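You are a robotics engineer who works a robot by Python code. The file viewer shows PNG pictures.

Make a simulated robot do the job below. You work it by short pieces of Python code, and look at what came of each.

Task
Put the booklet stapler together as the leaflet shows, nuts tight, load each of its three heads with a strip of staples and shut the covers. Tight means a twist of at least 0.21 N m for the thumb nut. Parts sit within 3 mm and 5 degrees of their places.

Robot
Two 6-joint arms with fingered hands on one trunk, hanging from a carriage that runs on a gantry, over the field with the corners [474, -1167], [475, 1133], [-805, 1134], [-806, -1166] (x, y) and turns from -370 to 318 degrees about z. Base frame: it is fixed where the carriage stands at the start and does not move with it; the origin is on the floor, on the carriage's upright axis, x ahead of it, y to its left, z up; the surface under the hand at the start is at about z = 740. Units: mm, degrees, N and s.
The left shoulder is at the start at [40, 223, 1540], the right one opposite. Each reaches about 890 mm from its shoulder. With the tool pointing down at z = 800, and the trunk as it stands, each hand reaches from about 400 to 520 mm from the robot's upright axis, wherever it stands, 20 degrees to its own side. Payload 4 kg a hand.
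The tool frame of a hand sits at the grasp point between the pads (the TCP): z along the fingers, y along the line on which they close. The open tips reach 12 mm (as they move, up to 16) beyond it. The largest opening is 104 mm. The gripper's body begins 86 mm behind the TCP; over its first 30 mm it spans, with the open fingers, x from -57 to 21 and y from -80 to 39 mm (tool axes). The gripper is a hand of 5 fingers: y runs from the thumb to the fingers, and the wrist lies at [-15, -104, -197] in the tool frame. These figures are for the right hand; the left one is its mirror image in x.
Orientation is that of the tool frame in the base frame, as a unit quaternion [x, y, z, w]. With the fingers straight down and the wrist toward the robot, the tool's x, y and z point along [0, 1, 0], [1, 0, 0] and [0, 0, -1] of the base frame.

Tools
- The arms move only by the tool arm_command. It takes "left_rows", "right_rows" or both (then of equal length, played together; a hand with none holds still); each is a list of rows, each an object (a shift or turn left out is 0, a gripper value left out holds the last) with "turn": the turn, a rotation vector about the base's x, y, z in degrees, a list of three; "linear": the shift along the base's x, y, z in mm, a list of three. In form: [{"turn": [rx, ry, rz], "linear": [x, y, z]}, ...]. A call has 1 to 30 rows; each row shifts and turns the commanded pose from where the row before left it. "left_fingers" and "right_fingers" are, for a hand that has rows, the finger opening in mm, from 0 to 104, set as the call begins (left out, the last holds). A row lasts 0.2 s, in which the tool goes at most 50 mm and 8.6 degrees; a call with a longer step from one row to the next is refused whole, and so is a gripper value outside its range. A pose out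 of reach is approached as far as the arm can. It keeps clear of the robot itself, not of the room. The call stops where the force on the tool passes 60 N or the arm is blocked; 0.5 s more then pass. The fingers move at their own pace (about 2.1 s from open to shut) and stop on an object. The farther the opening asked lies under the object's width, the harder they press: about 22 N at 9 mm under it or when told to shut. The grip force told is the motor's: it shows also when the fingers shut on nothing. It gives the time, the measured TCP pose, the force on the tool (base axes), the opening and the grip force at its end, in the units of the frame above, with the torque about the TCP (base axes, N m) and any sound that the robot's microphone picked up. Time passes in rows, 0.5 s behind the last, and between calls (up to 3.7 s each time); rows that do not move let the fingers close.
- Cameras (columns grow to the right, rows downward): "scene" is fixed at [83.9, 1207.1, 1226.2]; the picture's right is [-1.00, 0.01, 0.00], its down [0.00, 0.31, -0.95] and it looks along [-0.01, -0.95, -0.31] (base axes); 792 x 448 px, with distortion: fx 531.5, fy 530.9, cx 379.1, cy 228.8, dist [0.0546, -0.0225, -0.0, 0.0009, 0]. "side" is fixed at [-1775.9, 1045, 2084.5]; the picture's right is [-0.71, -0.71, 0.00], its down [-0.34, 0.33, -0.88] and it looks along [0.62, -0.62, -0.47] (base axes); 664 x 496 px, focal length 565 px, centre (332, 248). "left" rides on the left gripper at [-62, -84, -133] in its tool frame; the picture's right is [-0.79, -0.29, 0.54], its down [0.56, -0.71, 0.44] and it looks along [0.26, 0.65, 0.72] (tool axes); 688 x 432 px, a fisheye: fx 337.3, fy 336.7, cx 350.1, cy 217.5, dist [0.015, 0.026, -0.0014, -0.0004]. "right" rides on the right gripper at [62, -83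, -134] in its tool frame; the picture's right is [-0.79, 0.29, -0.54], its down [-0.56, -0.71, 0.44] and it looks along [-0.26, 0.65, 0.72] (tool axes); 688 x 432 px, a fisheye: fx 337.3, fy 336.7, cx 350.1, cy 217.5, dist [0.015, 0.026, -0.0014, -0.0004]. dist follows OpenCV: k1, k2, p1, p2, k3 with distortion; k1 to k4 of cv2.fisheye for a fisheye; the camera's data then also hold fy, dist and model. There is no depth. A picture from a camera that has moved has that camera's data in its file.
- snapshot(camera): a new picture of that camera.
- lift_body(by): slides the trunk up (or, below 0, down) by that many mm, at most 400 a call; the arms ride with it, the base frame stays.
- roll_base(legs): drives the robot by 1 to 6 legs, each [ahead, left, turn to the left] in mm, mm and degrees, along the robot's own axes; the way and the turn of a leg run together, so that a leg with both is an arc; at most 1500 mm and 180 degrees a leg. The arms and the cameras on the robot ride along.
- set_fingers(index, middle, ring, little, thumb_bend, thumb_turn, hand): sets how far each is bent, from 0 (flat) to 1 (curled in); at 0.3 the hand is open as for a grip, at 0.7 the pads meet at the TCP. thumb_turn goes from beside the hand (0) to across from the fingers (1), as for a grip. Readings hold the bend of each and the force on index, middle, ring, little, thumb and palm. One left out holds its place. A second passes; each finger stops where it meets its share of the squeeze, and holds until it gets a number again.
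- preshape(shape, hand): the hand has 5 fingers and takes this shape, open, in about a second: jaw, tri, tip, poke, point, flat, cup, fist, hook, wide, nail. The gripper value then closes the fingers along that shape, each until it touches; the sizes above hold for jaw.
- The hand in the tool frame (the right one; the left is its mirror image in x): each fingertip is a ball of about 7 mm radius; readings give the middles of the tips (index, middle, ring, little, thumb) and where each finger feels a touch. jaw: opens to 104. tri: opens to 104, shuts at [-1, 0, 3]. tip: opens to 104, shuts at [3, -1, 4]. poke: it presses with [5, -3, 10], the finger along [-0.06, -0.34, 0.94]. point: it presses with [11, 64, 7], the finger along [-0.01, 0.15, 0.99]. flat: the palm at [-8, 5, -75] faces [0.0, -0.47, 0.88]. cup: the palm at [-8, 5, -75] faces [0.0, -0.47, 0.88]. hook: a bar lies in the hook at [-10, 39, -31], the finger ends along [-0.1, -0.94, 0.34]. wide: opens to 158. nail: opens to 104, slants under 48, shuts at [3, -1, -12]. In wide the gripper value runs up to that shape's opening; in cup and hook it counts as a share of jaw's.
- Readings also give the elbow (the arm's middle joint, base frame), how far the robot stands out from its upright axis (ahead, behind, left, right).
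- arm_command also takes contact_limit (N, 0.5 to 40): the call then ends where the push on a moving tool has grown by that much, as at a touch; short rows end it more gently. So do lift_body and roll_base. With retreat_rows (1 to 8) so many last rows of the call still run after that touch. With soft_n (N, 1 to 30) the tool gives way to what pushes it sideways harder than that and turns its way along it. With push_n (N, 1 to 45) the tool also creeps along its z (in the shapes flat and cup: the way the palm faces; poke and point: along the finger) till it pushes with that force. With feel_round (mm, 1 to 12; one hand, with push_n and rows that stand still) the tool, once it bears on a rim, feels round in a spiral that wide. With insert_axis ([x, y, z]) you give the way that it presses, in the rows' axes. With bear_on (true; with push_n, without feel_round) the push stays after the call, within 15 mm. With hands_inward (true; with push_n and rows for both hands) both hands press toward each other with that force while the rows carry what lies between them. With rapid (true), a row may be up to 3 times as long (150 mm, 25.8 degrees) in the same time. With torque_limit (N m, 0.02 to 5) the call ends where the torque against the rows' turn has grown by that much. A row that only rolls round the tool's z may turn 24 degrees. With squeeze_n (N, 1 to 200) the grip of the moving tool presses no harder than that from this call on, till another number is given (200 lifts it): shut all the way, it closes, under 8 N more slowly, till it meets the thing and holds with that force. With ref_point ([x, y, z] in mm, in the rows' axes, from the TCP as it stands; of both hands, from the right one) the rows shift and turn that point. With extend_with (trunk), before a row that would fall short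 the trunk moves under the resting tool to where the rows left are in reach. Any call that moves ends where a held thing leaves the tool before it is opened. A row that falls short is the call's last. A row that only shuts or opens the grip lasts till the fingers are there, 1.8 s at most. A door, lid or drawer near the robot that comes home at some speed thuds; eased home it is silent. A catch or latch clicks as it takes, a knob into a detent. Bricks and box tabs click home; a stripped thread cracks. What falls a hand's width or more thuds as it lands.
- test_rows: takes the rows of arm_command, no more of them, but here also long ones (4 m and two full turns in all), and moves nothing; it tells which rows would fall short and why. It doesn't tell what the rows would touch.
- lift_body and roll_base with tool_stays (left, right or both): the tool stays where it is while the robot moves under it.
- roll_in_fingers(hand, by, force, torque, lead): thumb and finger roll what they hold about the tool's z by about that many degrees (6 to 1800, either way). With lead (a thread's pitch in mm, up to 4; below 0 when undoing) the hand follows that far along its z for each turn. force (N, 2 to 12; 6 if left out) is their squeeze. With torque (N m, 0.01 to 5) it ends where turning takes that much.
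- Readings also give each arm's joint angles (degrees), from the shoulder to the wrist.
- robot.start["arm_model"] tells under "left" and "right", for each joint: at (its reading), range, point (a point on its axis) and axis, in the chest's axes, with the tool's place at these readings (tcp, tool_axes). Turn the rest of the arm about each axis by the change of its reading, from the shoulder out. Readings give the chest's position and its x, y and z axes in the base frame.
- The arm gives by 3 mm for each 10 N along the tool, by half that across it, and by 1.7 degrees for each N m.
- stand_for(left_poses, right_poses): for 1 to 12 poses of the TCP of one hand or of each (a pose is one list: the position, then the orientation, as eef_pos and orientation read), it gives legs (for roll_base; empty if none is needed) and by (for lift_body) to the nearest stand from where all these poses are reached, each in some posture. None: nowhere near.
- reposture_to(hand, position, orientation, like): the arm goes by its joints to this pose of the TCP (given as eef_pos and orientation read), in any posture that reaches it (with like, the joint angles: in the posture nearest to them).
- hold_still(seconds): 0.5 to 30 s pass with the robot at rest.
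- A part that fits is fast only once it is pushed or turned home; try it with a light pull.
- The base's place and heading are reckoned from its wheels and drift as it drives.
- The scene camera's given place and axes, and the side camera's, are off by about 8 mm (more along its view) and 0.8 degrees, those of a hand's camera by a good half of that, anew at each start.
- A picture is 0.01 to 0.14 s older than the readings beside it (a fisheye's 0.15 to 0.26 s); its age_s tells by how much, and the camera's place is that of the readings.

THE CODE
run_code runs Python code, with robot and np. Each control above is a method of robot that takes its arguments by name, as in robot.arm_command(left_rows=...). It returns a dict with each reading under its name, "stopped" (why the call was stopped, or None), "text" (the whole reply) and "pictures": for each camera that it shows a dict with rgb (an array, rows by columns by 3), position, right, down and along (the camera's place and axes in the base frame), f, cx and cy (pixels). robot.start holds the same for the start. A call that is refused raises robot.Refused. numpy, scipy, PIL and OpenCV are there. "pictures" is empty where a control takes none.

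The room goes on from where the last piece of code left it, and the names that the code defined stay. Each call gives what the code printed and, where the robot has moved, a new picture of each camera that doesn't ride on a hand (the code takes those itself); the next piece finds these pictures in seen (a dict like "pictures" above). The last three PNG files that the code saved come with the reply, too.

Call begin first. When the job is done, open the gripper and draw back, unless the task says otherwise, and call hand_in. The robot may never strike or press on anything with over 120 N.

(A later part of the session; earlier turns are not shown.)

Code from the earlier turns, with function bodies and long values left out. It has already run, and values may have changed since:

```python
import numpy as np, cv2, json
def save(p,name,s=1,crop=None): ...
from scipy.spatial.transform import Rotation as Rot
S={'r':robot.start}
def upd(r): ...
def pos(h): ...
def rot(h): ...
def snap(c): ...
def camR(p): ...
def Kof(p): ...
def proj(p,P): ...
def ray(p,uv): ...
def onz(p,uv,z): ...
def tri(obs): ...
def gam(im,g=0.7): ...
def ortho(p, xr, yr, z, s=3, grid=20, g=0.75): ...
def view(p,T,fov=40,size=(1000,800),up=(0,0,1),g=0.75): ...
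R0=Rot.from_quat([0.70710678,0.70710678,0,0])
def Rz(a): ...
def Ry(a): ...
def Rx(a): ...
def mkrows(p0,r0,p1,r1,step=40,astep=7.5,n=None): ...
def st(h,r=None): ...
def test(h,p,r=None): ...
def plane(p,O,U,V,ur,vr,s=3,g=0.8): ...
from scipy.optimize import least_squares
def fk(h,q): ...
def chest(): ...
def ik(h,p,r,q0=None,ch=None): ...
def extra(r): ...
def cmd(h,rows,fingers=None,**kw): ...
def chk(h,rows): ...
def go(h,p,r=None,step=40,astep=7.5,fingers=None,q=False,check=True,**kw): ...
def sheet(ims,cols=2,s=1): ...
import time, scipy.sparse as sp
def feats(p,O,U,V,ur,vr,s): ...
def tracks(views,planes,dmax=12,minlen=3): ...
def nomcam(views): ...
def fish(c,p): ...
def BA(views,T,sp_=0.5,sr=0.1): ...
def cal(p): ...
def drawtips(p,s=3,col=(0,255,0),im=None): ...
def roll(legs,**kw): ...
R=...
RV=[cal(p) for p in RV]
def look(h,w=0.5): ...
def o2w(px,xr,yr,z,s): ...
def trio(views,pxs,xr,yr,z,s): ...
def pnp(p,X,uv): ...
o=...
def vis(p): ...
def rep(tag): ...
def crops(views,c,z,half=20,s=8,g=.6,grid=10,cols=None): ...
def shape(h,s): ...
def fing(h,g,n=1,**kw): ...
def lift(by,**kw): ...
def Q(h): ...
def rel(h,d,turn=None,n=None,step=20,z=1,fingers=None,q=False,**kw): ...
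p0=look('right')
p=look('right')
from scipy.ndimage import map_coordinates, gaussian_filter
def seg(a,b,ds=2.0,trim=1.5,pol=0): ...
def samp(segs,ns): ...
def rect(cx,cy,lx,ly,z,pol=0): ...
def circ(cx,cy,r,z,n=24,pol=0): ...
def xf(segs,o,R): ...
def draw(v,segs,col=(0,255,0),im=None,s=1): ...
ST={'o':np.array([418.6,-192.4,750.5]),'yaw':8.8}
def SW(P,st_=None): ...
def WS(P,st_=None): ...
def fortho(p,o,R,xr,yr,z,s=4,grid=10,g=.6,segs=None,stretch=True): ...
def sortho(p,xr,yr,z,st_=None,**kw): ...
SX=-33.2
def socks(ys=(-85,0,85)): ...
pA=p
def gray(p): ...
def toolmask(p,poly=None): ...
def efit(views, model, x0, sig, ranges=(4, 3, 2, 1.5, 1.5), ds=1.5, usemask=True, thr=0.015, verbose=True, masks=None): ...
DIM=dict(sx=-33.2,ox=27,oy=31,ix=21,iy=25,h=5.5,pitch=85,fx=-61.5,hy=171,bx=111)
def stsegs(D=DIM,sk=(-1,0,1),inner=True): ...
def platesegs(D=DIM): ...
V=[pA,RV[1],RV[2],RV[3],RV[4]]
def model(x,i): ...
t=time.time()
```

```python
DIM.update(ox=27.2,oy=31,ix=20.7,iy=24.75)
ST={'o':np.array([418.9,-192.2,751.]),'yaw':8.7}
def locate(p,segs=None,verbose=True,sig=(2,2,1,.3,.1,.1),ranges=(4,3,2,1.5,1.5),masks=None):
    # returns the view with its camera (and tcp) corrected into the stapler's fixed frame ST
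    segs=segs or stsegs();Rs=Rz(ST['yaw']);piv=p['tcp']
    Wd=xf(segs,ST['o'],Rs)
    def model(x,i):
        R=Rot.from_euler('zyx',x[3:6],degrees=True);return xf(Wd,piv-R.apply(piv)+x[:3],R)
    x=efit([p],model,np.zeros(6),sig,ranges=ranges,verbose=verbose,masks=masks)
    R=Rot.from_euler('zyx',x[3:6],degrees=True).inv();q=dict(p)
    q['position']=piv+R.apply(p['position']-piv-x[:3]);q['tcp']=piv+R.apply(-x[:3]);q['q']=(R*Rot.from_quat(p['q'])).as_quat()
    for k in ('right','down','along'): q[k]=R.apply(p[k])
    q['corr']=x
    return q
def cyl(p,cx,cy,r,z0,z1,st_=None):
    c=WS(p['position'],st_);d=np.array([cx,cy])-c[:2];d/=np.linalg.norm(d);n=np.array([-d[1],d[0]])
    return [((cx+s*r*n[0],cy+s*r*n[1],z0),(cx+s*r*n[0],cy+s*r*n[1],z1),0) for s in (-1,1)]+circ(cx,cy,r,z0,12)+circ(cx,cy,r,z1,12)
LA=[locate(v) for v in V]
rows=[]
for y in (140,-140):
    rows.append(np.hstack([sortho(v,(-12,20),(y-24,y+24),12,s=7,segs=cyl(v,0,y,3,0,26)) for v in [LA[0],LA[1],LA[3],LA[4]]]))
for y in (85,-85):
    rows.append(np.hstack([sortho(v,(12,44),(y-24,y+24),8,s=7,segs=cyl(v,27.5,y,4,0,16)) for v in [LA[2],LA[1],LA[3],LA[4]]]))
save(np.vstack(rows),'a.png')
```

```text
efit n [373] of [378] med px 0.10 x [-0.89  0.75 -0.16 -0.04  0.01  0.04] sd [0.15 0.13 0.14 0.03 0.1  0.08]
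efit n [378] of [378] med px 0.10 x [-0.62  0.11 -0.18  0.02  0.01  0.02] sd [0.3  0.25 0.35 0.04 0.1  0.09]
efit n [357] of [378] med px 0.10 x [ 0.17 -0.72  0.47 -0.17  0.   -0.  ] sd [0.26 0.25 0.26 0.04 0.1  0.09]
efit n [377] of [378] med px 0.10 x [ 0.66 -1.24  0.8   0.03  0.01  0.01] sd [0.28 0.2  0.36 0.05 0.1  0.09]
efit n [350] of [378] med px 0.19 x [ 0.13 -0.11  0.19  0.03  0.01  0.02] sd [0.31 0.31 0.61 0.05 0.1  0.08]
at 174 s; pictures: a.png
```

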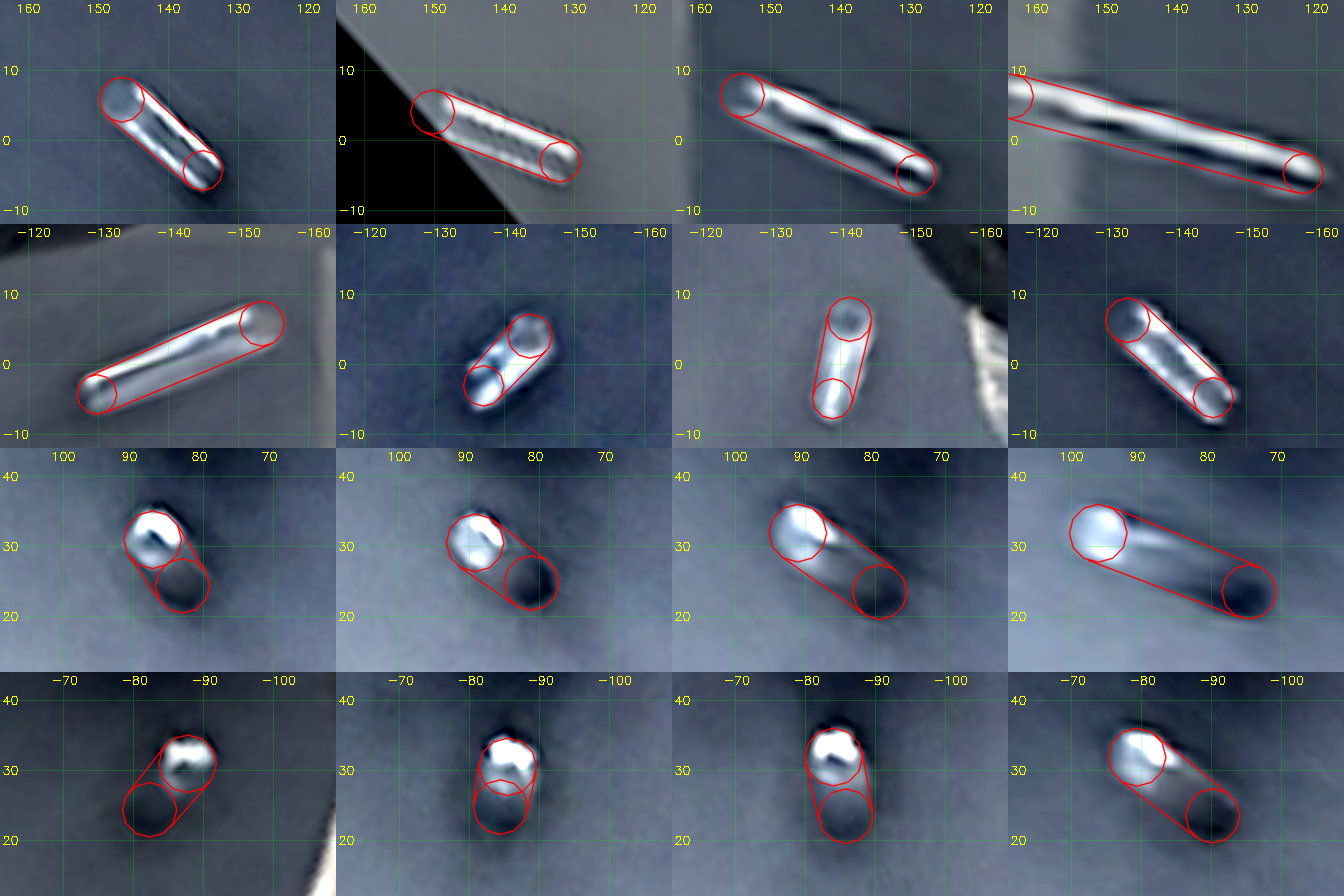

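```python
def barsegs(L=308,Wd=20,T=10,hr=3.7):
    s=[((-Wd/2,-L/2,0),(-Wd/2,L/2,0),0),((Wd/2,-L/2,0),(Wd/2,L/2,0),0),((-Wd/2,-L/2,-T),(-Wd/2,L/2,-T),0),((-Wd/2,L/2,0),(Wd/2,L/2,0),0),((-Wd/2,-L/2,0),(Wd/2,-L/2,0),0)]
    return s+circ(0,140,hr,0,16,-1)+circ(0,-140,hr,0,16,-1)
def RE(a): return Rot.from_euler('ZYX',a,degrees=True)
def model(x,i):
    b=barsegs(*x[:4])
    if i==0: return xf(b,x[4:7],Rz(x[7]))
    return xf(b,x[8:11],RE(x[11:14]))
def barmask(p):
    return toolmask(p)
A=LA[0]
x=efit([p0,A],model,[308,20,10,3.7, 546,124,750.5,-4.9, *(A['tcp']+[0.5,-1,-2]),6.3,0,0],[2,1,2,.5, 2,2,1,.5, 2,2,1,1,.5,1],ds=1.0,ranges=(5,3,2,1.5,1.5))
print(x[4:7]-p0['tcp'],x[8:11]-A['tcp'])
BD=x[:4]
save(np.vstack([draw(p0,model(x,0),s=2)[150:],draw(A,model(x,1),s=2)[150:]]),'a.png')
```

```text
efit n [689, 689] of [991, 989] med px 0.10 x [ 309.64   20.25   11.18    3.28  545.93  124.03  749.78   -4.89  423.4  -209.6   838.31    6.09    1.52    1.28] sd [0.28 0.05 0.07 0.07 0.1  0.12 0.15 0.01 0.1  0.3  0.18 0.08 0.24 0.12]
[ 0.43 -1.27 -2.52] [ 0.51 -2.85 -2.05]
at 174 s; pictures: a.png
```

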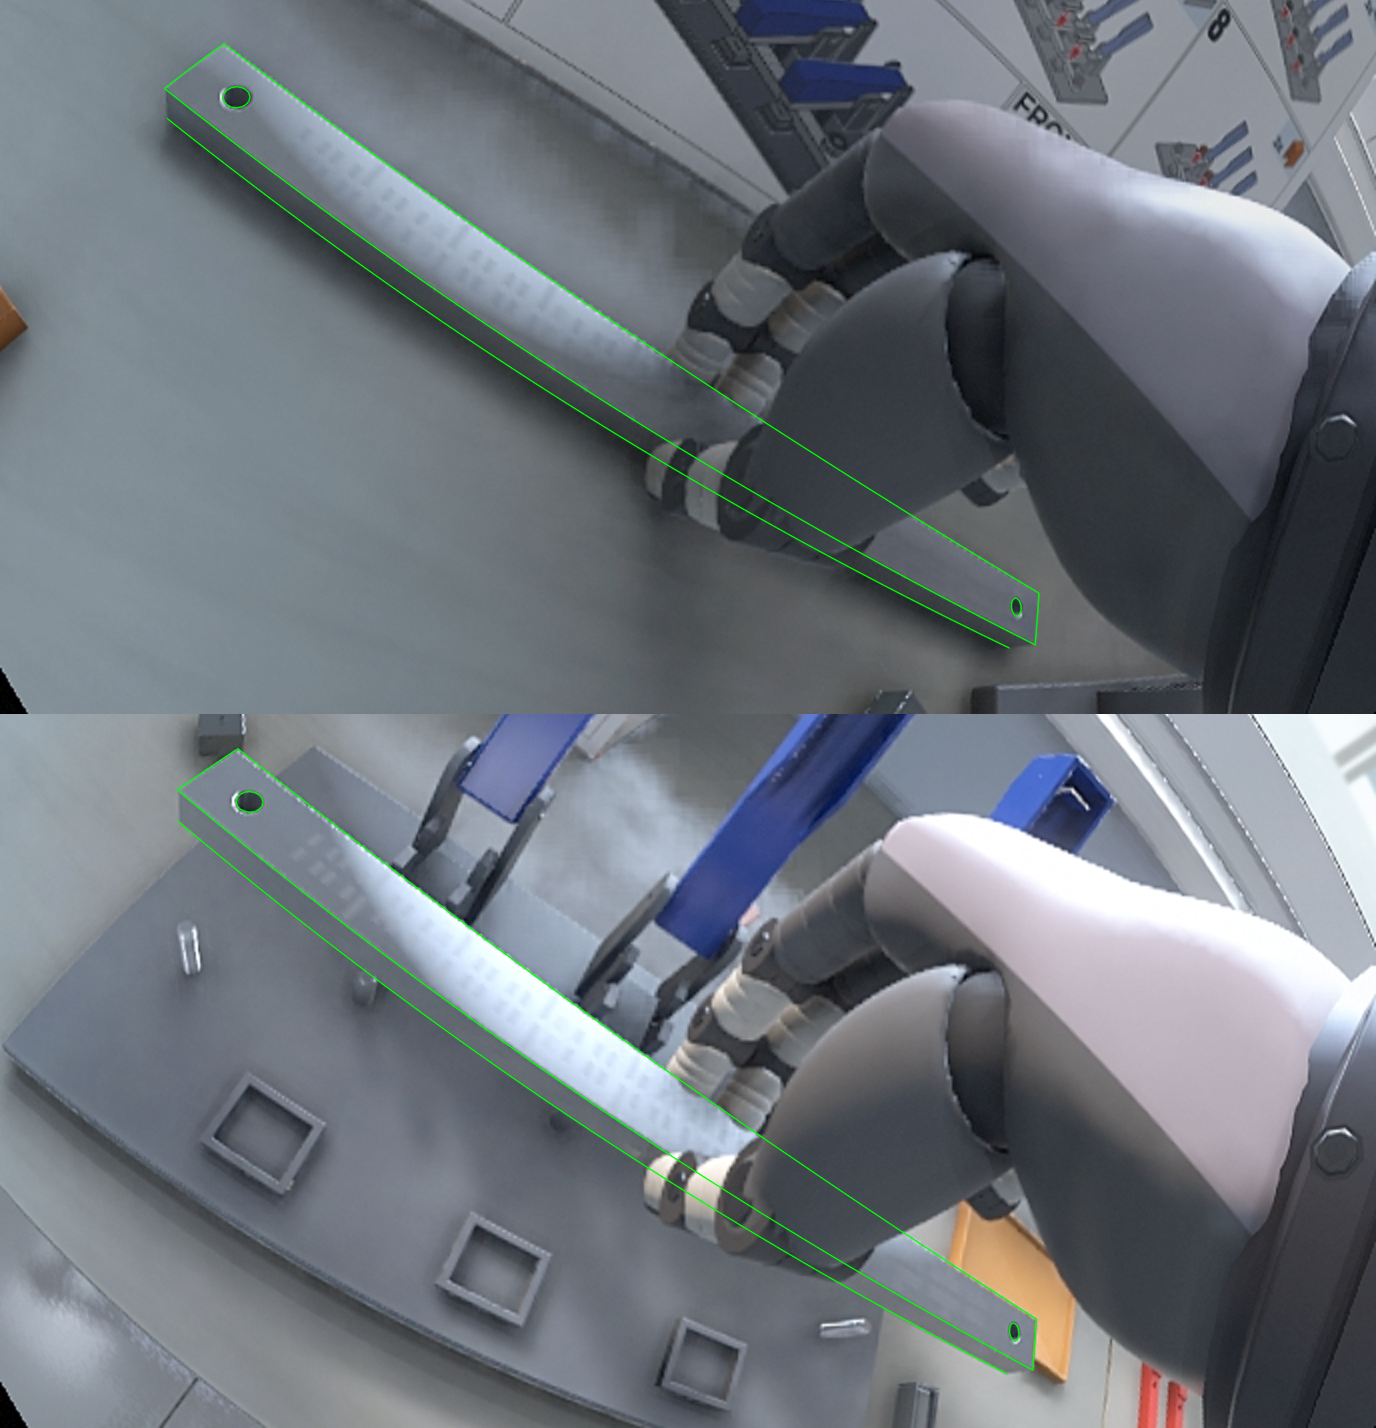

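```python
BAR=barsegs(*BD)
def intool(p,o,R):
    Qq=Rot.from_quat(p['q']);return Qq.inv().apply(o-p['tcp']),Qq.inv()*R
def fromtool(p,g):
    Qq=Rot.from_quat(p['q']);return p['tcp']+Qq.apply(g[0]),Qq*g[1]
def fitobj(views,segs,o,R,sig=(1.5,1.5,1,1.5,1,1),ranges=(4,3,2,1.5,1.5),ds=1.0,**kw):
    def model(x,i):
        sg=segs(views[i],o+x[:3],RE(x[3:6])*R) if callable(segs) else segs
        return xf(sg,o+x[:3],RE(x[3:6])*R)
    x=efit(views,model,np.zeros(6),sig,ranges=ranges,ds=ds,**kw)
    return o+x[:3],RE(x[3:6])*R
def srel(o,R): return WS(o),(Rz(-ST['yaw'])*R).as_euler('ZYX',degrees=True)
def moveobj(h,A,o,R,Pt,Rt=None,step=8,**kw):
    # move so that the object (o,R as seen in located view A) gets to stapler-frame Pt, Rt
    Rt=Rz(ST['yaw'])*(Rt if Rt is not None else Rot.identity());dR=Rt*R.inv()
    d=SW(Pt)+dR.apply(A['tcp']-o)-A['tcp']
    Rc=Rot.from_euler('zyx',A['corr'][3:6],degrees=True)
    print('move',Rc.apply(d),dR.as_rotvec(degrees=True))
    return rel(h,Rc.apply(d),turn=Rc.apply(dR.as_rotvec(degrees=True)),step=step,**kw)
G=intool(A,x[8:11],RE(x[11:14]))
moveobj('right',A,x[8:11],RE(x[11:14]),[-0.2,0,45])
def barlook():
    global G,A,o,R
    A=locate(look('right'),stsegs(sk=(-1,0,1)))
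    o,R=fitobj([A],BAR,*fromtool(A,G));G=intool(A,o,R)
    print('bar',*srel(o,R),'holes bottom',WS(o+R.apply([0,140,-11])),WS(o+R.apply([0,-140,-11])),'F',S['r']['right_mean force'])
    im=draw(A,xf(BAR,o,R),s=2);draw(A,xf(stsegs()+cyl(A,-.2,140,3,0,26)+cyl(A,-.2,-140,3,0,26),ST['o'],Rz(ST['yaw'])),(255,0,0),im,2);save(im,'a.png')
barlook()
```

```text
move [ -4.88  17.41 -42.37] [-1.08 -1.67  2.63]
right pos [ 417.5 -190.3  796.9] rpy [-1.11 -1.53 10.24] F [-0.8, -0.6, -1.1] T [0.02, 0.0, 0.0] gap 13.3 gf 21.7 ff [9.7, 10.0, 0.0, 0.0, 19.9, 0.1] stop None
efit n [342] of [378] med px 0.10 x [ 0.42 -0.89 -0.36 -0.11 -0.01  0.07] sd [0.08 0.07 0.12 0.04 0.1  0.07]
efit n [646] of [994] med px 0.19 x [-0.59 -0.29 -0.17  0.04 -1.42 -0.11] sd [0.07 0.3  0.14 0.07 0.21 0.1 ]
bar [-1.74  0.01 44.21] [-0.   -1.31 -0.38] holes bottom [ -1.46 139.93  32.29] [  -1.51 -140.06   34.13] F [-0.07, 0.24, -1.68]
at 177 s; pictures: scene, side, a.png
```

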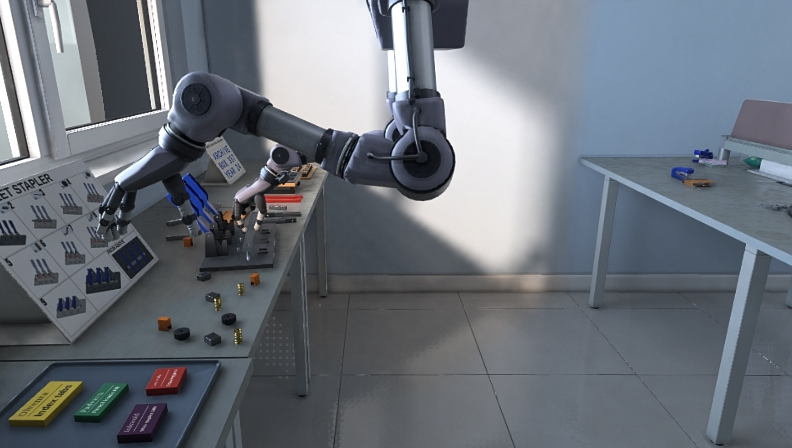

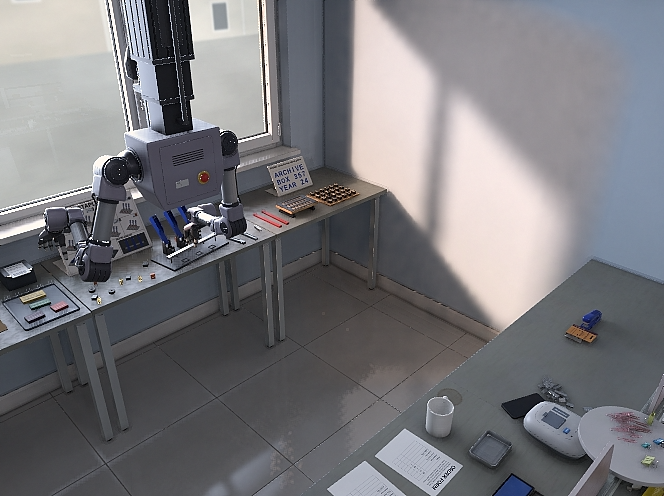

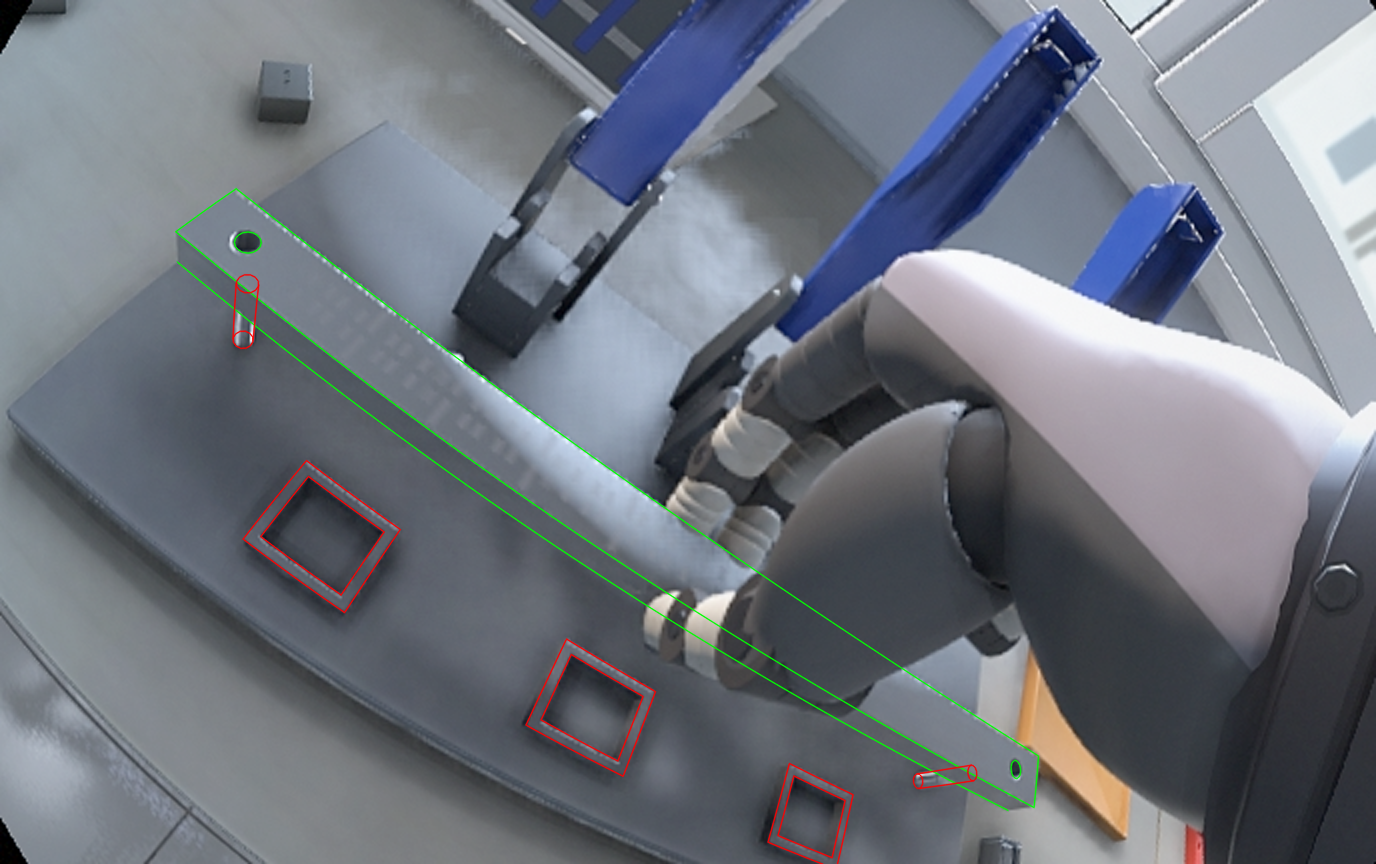

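```python
def srl(h,d,**kw): return rel(h,Rz(ST['yaw']).apply(np.array(d,float)),**kw)
srl('right',[1.3,0,-4],n=2);barlook()
```

```text
right pos [ 419.  -190.8  794.4] rpy [-1.11 -1.53 10.24] F [-0.3, 0.0, -1.8] T [0.02, -0.02, 0.03] gap 13.3 gf 22.0 ff [9.7, 10.1, 0.1, 0.0, 19.9, 0.1] stop None
efit n [325] of [378] med px 0.10 x [ 0.18 -1.51  1.08 -0.13  0.01  0.04] sd [0.08 0.07 0.12 0.04 0.1  0.07]
efit n [646] of [994] med px 0.19 x [-0.04 -0.02  0.05  0.23  0.07  0.46] sd [0.07 0.29 0.14 0.07 0.22 0.1 ]
bar [-0.06 -0.26 40.42] [ 0.23 -1.33  0.11] holes bottom [ -0.37 139.77  29.69] [   0.76 -140.23   29.16] F [-0.31, 0.51, -1.77]
at 178 s; pictures: scene, side, a.png
```

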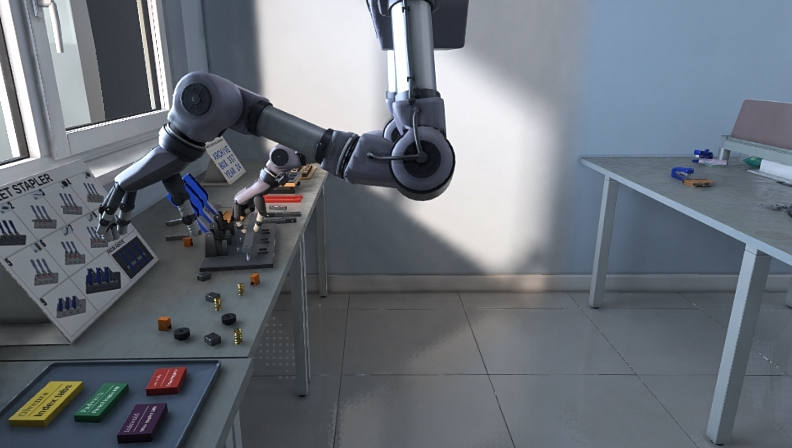

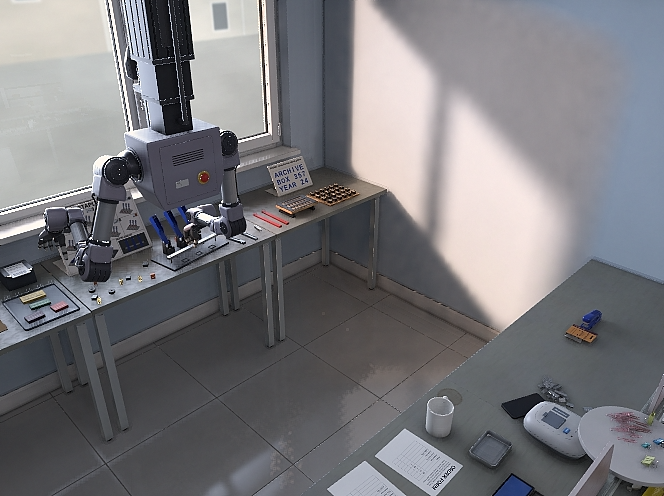

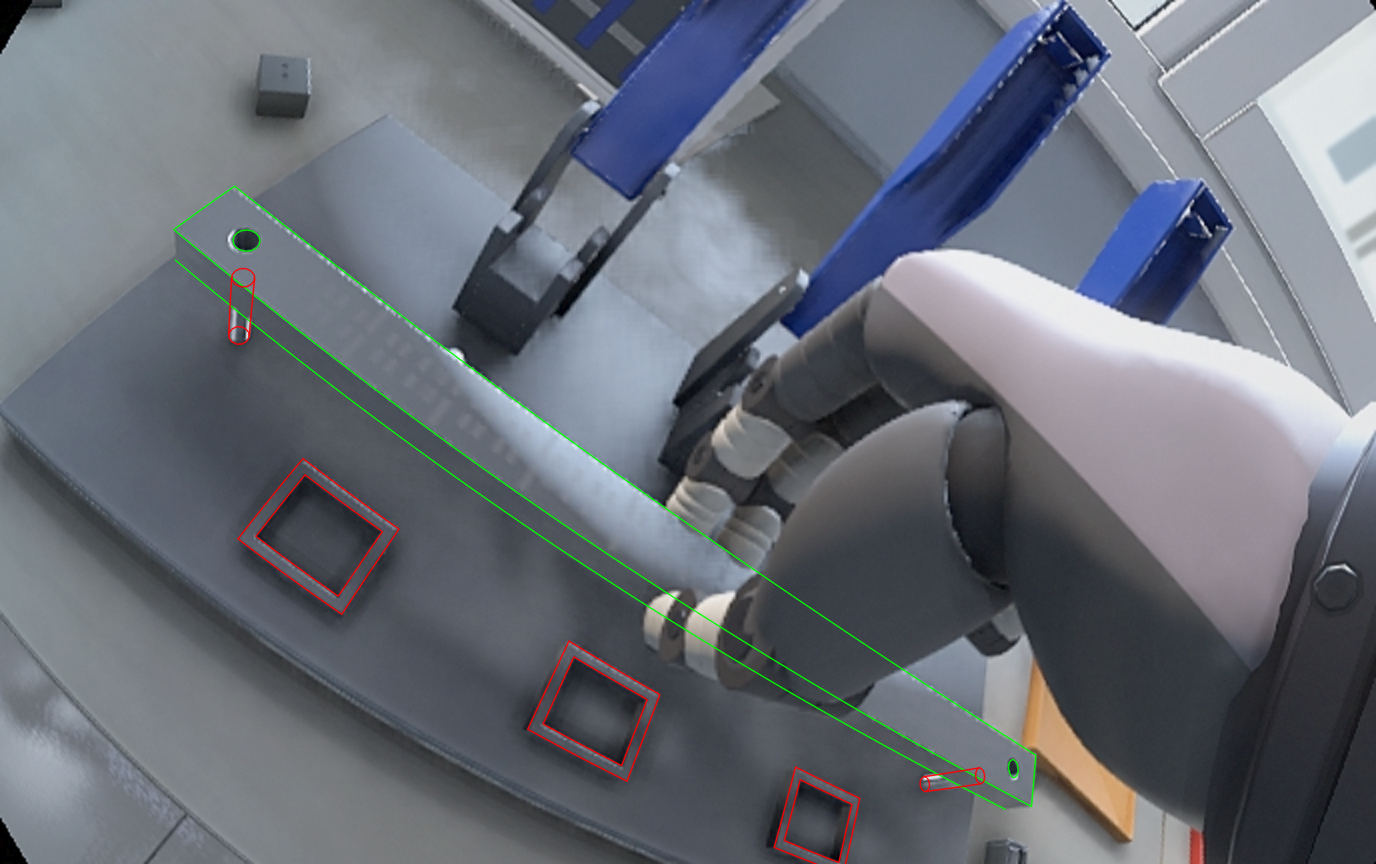

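```python
srl('right',[-0.3,0.1,-1],n=1)
srl('right',[0,0,-8],n=10,z=0,contact_limit=2.5);barlook()
```

```text
right pos [ 418.1 -190.2  792.3] rpy [-1.11 -1.53 10.24] F [0.7, -0.4, -1.8] T [0.01, 0.01, 0.01] gap 13.3 gf 22.3 ff [9.7, 10.1, 0.0, 0.1, 20.0, 0.0] stop None
  >> stopped in row 10 (right hand): the force on the tool changed by as much as was asked; the commanded pose now lies on the row's line, as far along as the tool got
right pos [ 419.4 -191.4  787.3] rpy [-1.08 -1.2  10.24] F [-1.9, -2.6, -1.2] T [-0.02, 0.01, -0.02] gap 13.3 gf 21.7 ff [9.6, 9.6, 0.1, 0.1, 20.9, 0.0] stop stopped in row 10 (right hand): the force on the tool changed by as much as was asked; the commanded pose now lies on the row's line, as far along as the tool got
efit n [322] of [378] med px 0.10 x [ 0.26 -1.9   0.83 -0.1   0.01  0.08] sd [0.07 0.06 0.11 0.04 0.1  0.07]
efit n [663] of [994] med px 0.19 x [-0.22 -0.09 -0.15  0.13  0.02  0.19] sd [0.07 0.28 0.14 0.07 0.21 0.1 ]
bar [-0.02 -0.57 33.23] [ 0.33 -1.01  0.29] holes bottom [ -0.65 139.48  22.93] [   0.99 -140.51   21.53] F [-1.13, -2.4, -1.55]
at 181 s; pictures: scene, side, a.png
```

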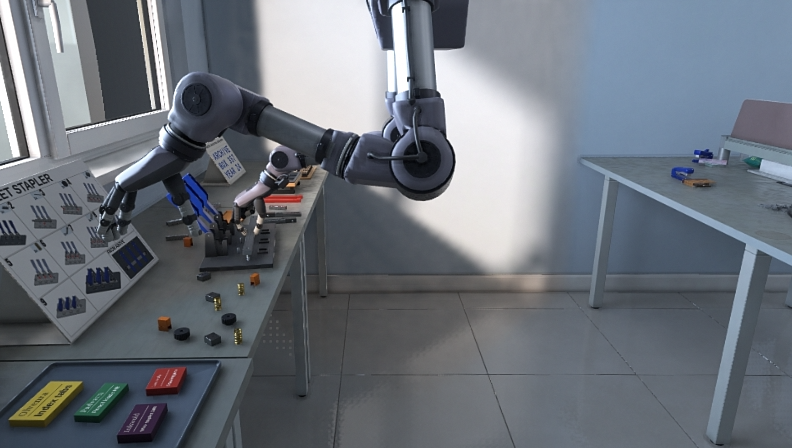

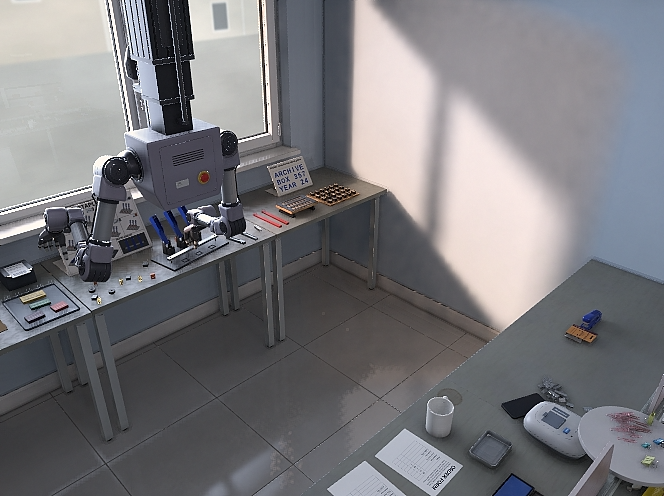

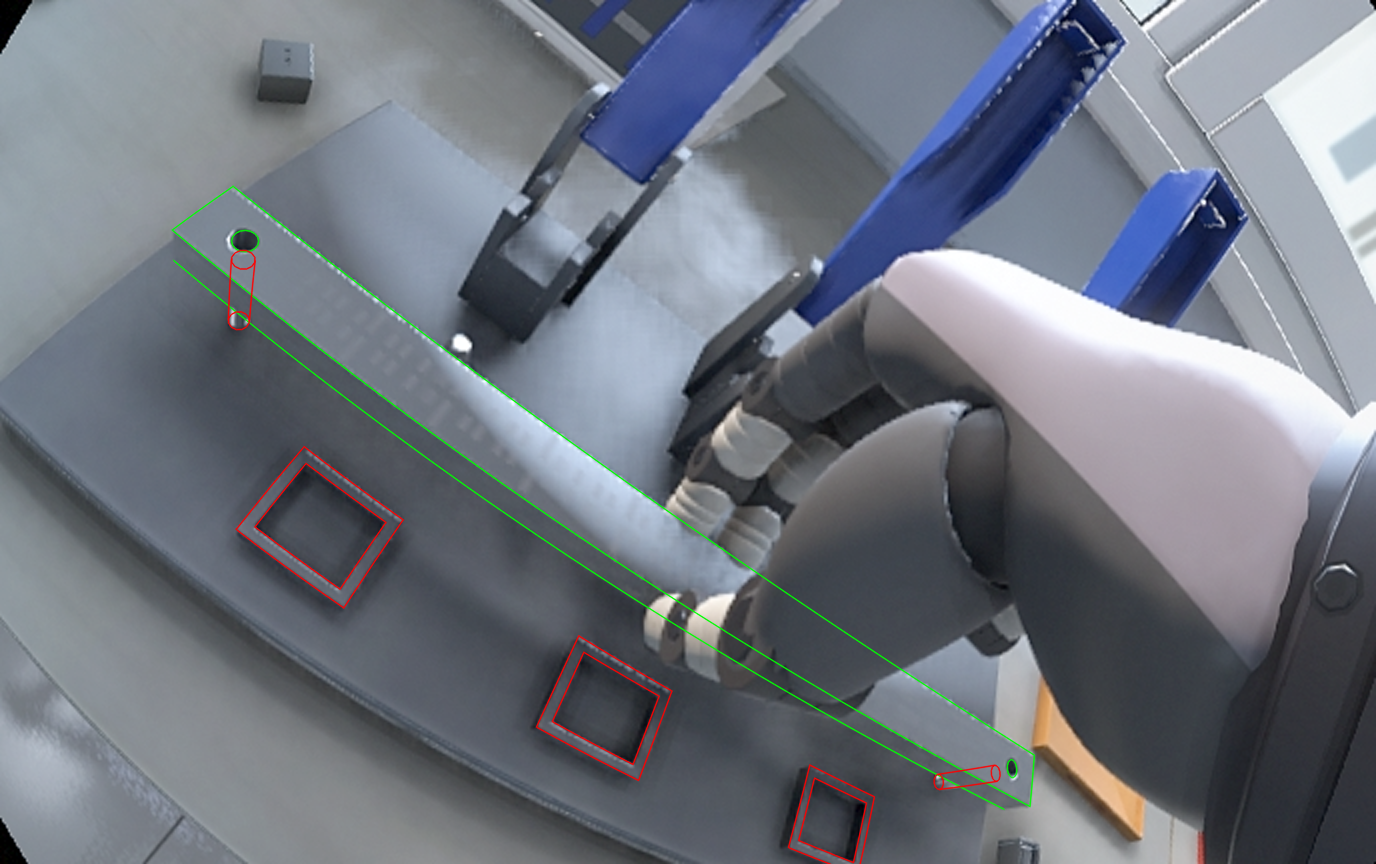

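```python
rel('right',[-0.2,-0.4,-1],n=1,z=2);print(S['r'].get('right_mean force'))
srl('right',[0,0,-10],n=10,z=0,contact_limit=4);barlook()
```

```text
right pos [ 419.3 -191.4  787.1] rpy [-1.1  -1.37 10.24] F [-0.4, -2.6, -1.4] T [-0.01, 0.01, -0.01] gap 13.3 gf 22.6 ff [10.0, 9.7, 0.0, 0.0, 20.7, 0.1] stop None
[-0.68, -2.53, -0.91]
right pos [ 418.6 -190.1  775.5] rpy [-1.19 -1.44 10.24] F [1.1, -2.1, -2.9] T [-0.03, 0.01, 0.02] gap 13.3 gf 21.6 ff [10.0, 10.3, 0.0, 0.0, 20.3, 0.1] stop None
efit n [321] of [378] med px 0.10 x [-0.08 -0.42  0.21 -0.12  0.03  0.06] sd [0.05 0.04 0.1  0.03 0.1  0.06]
efit n [694] of [994] med px 0.10 x [-0.07 -0.28  0.25  0.15 -0.38 -1.34] sd [0.06 0.25 0.12 0.06 0.18 0.09]
bar [-0.49 -0.86 22.3 ] [ 0.53 -1.43 -1.18] holes bottom [ -1.43 138.88   8.43] [   1.01 -141.05   14.19] F [0.37, -2.23, -1.53]
at 185 s; pictures: scene, side, a.png
```

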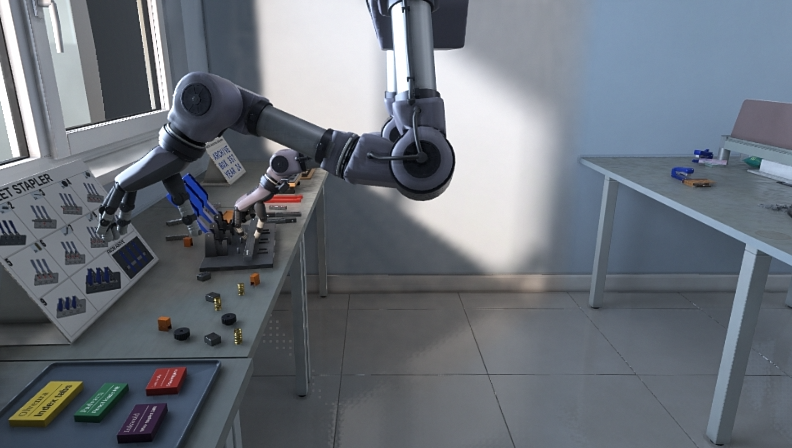

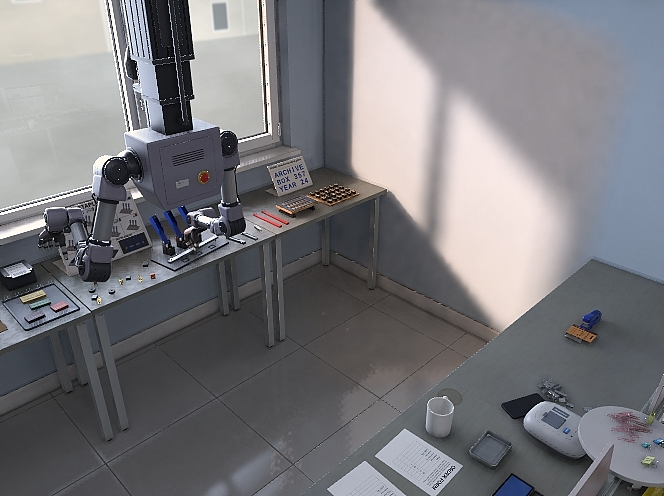

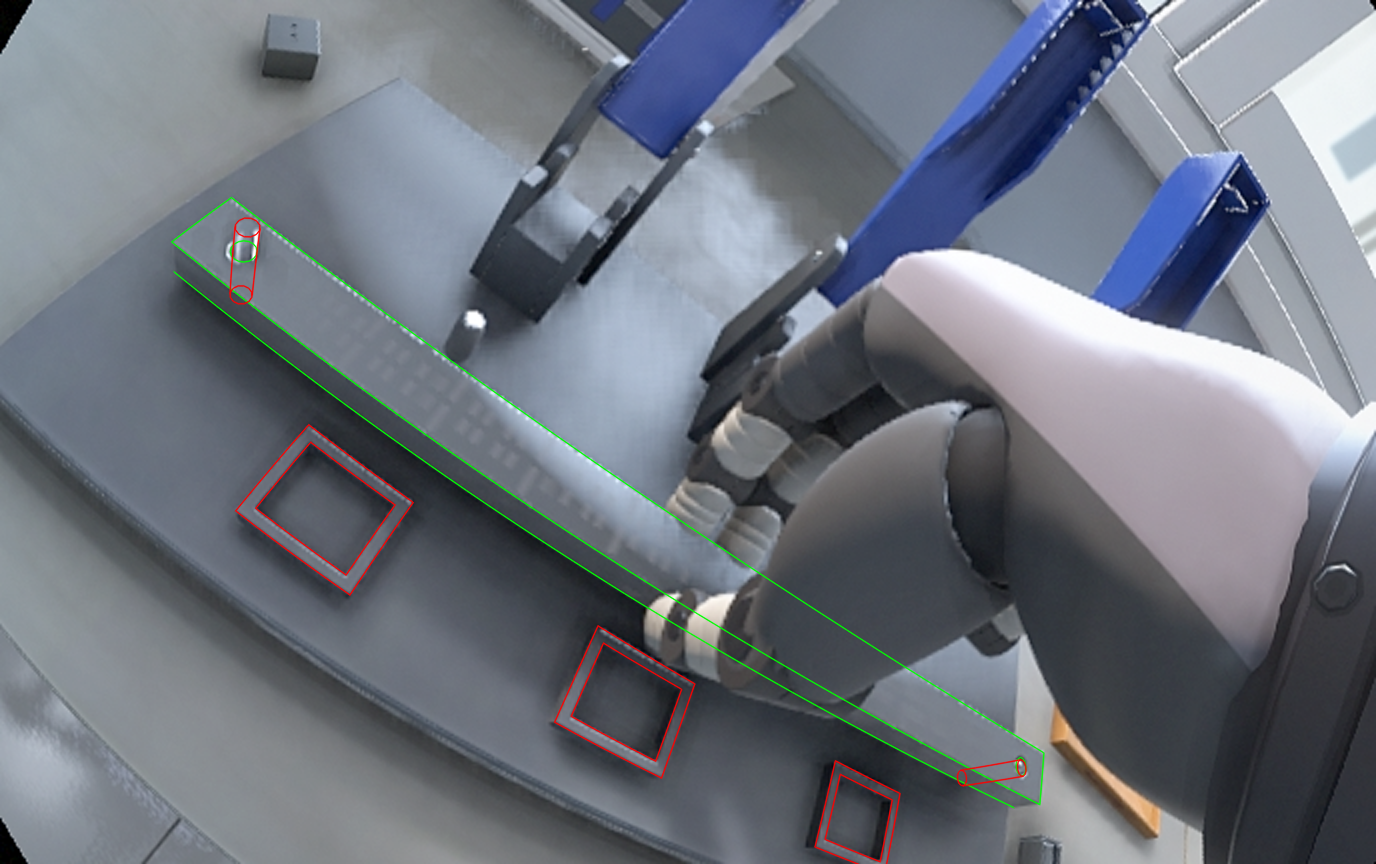

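```python
rel('right',[0,-0.6,-1],n=1,z=1)
srl('right',[0,0,-6],n=6,z=0,contact_limit=3)
fing('right',22,n=3);st('right')
srl('right',[0,0,45],n=6)
A=locate(look('right'))
o,R=fitobj([A],BAR,SW([-.2,0,11]),Rz(ST['yaw']),sig=(1,1,2,.5,.5,.5));print(srel(o,R))
im=draw(A,xf(BAR,o,R),s=2);save(im,'a.png')
```

```text
right pos [ 418.4 -191.6  774.1] rpy [-1.1  -1.37 10.24] F [-0.2, -1.8, -3.5] T [-0.01, -0.01, -0.02] gap 13.3 gf 22.1 ff [9.9, 10.4, 0.0, 0.0, 20.3, 0.0] stop None
right pos [ 420.2 -191.   769.7] rpy [-1.11 -1.53 10.15] F [-0.7, -1.4, 0.9] T [-0.02, 0.01, -0.03] gap 13.3 gf 21.4 ff [10.1, 12.6, 0.0, 0.0, 22.0, 0.1] stop None
right pos [ 417.8 -193.2  769.2] rpy [-1.19 -1.44 10.08] F [-0.7, -3.2, 3.0] T [0.0, -0.08, -0.08] gap 23.0 gf 6.4 ff [0.9, 4.2, 0.1, 0.0, 5.0, 0.1] stop None
  >> stopped in row 3 (right hand): the held thing left the tool; the commanded pose is now the measured one
right pos [ 417.9 -190.2  780.6] rpy [-1.11 -1.53 10.24] F [0.0, -0.2, -0.1] T [-0.02, -0.04, 0.02] gap 20.4 gf 0.1 ff [0.1, 0.1, 0.0, 0.1, 0.0, 0.0] stop stopped in row 3 (right hand): the held thing left the tool; the commanded pose is now the measured one
efit n [318] of [378] med px 0.10 x [-0.65 -1.02  1.15 -0.13 -0.01  0.03] sd [0.06 0.05 0.11 0.03 0.1  0.06]
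efit n [708] of [994] med px 0.10 x [ 0.08  0.05  2.51  0.04 -0.33  0.19] sd [0.07 0.25 0.15 0.06 0.18 0.11]
(array([-0.11,  0.03, 13.51]), array([ 0.04, -0.36,  0.14]))
at 190 s; pictures: scene, side, a.png
```

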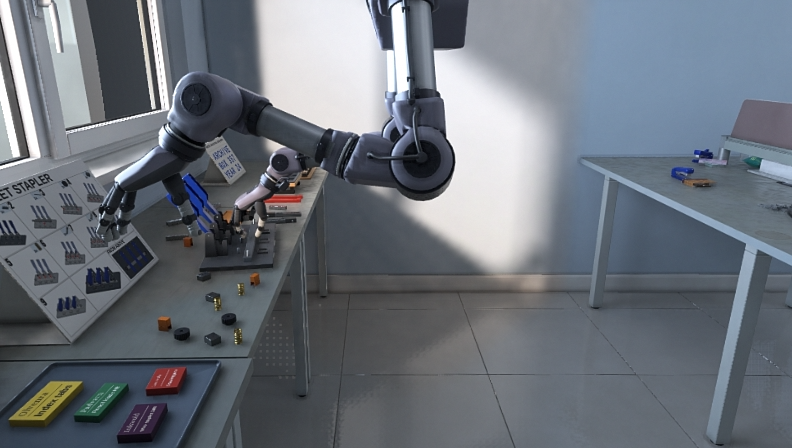

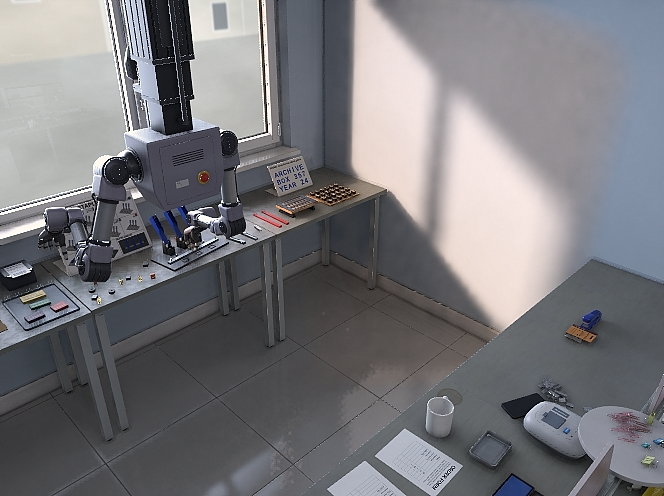

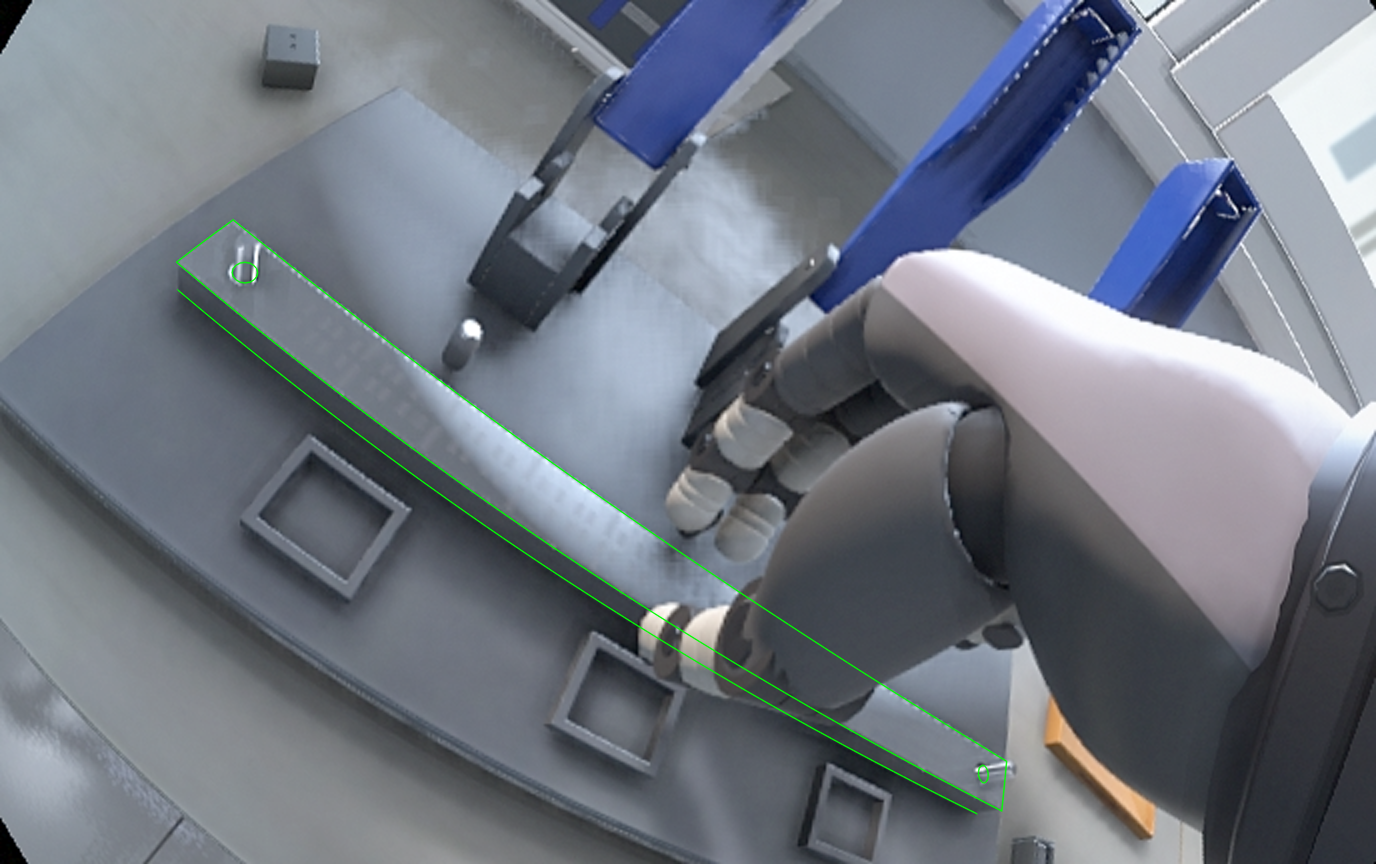

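```python
srl('right',[0,0,8],n=2)
fing('right',3,n=2)
srl('right',[0.7,0,-20],n=12,z=0,contact_limit=6)
A=locate(look('right'));print(WS(A['tcp']),A['tips'],S['r']['right_mean force'])
o,R=fitobj([A],BAR,SW([-.2,0,12.5]),Rz(ST['yaw']),sig=(1,1,2,.5,.5,.5));print(srel(o,R))
srl('right',[0,0,60],n=6)
A2=locate(look('right'))
o,R=fitobj([A2],BAR,SW([-.2,0,12.5]),Rz(ST['yaw']),sig=(1,1,2,.5,.5,.5));print(srel(o,R))
im=draw(A2,xf(BAR,o,R),s=2);save(im,'a.png')
sc=snap('scene');save(gam(sc['rgb']),'b.png',8,(190,200,290,280))
```

```text
right pos [ 417.5 -190.8  786.8] rpy [-1.11 -1.53 10.24] F [-0.2, 0.1, 0.0] T [0.0, 0.0, -0.01] gap 20.7 gf 0.0 ff [0.1, 0.1, 0.0, 0.1, 0.0, 0.0] stop None
  >> stopped in row 9 (right hand): the force on the tool changed by as much as was asked; the commanded pose now lies on the row's line, as far along as the tool got
right pos [ 420.1 -191.2  779. ] rpy [-1.19 -1.44 10.15] F [-0.6, 1.4, 1.8] T [-0.01, 0.04, 0.03] gap 3.7 gf 0.0 ff [0.1, 0.8, 0.0, 0.0, 0.8, 0.0] stop stopped in row 9 (right hand): the force on the tool changed by as much as was asked; the commanded pose now lies on the row's line, as far along as the tool got
efit n [316] of [378] med px 0.10 x [ 0.32 -2.    1.53 -0.19  0.    0.01] sd [0.06 0.05 0.1  0.03 0.1  0.06]
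[ 1.26  3.15 26.57] [[6.1, 9.4, 4.2], [-10.5, 9.6, 3.3], [-25.8, -6.3, -55.0], [-42.5, -9.6, -62.4], [-0.3, -9.7, 3.5]] [-0.82, 0.46, 1.7]
efit n [702] of [994] med px 0.10 x [ 0.26  0.05  0.78  0.07 -0.35  0.23] sd [0.06 0.25 0.14 0.06 0.18 0.1 ]
(array([ 0.06,  0.01, 13.28]), array([ 0.07, -0.38,  0.17]))
right pos [ 419.9 -190.7  838.6] rpy [-1.26 -1.35 10.32] F [0.0, 0.5, -0.7] T [0.0, -0.02, 0.01] gap 3.6 gf 0.0 ff [0.1, 0.0, 0.0, 0.0, 0.0, 0.0] stop None
efit n [359] of [378] med px 0.10 x [ 0.28 -1.12  0.39 -0.03  0.   -0.02] sd [0.15 0.12 0.15 0.04 0.1  0.08]
efit n [839] of [994] med px 0.10 x [ 0.07 -0.89  1.92  0.17 -0.57  0.67] sd [0.08 0.28 0.23 0.07 0.2  0.17]
(array([-0.27, -0.89, 14.42]), array([ 0.17, -0.66,  0.57]))
at 198 s; pictures: scene, side, a.png, b.png
```

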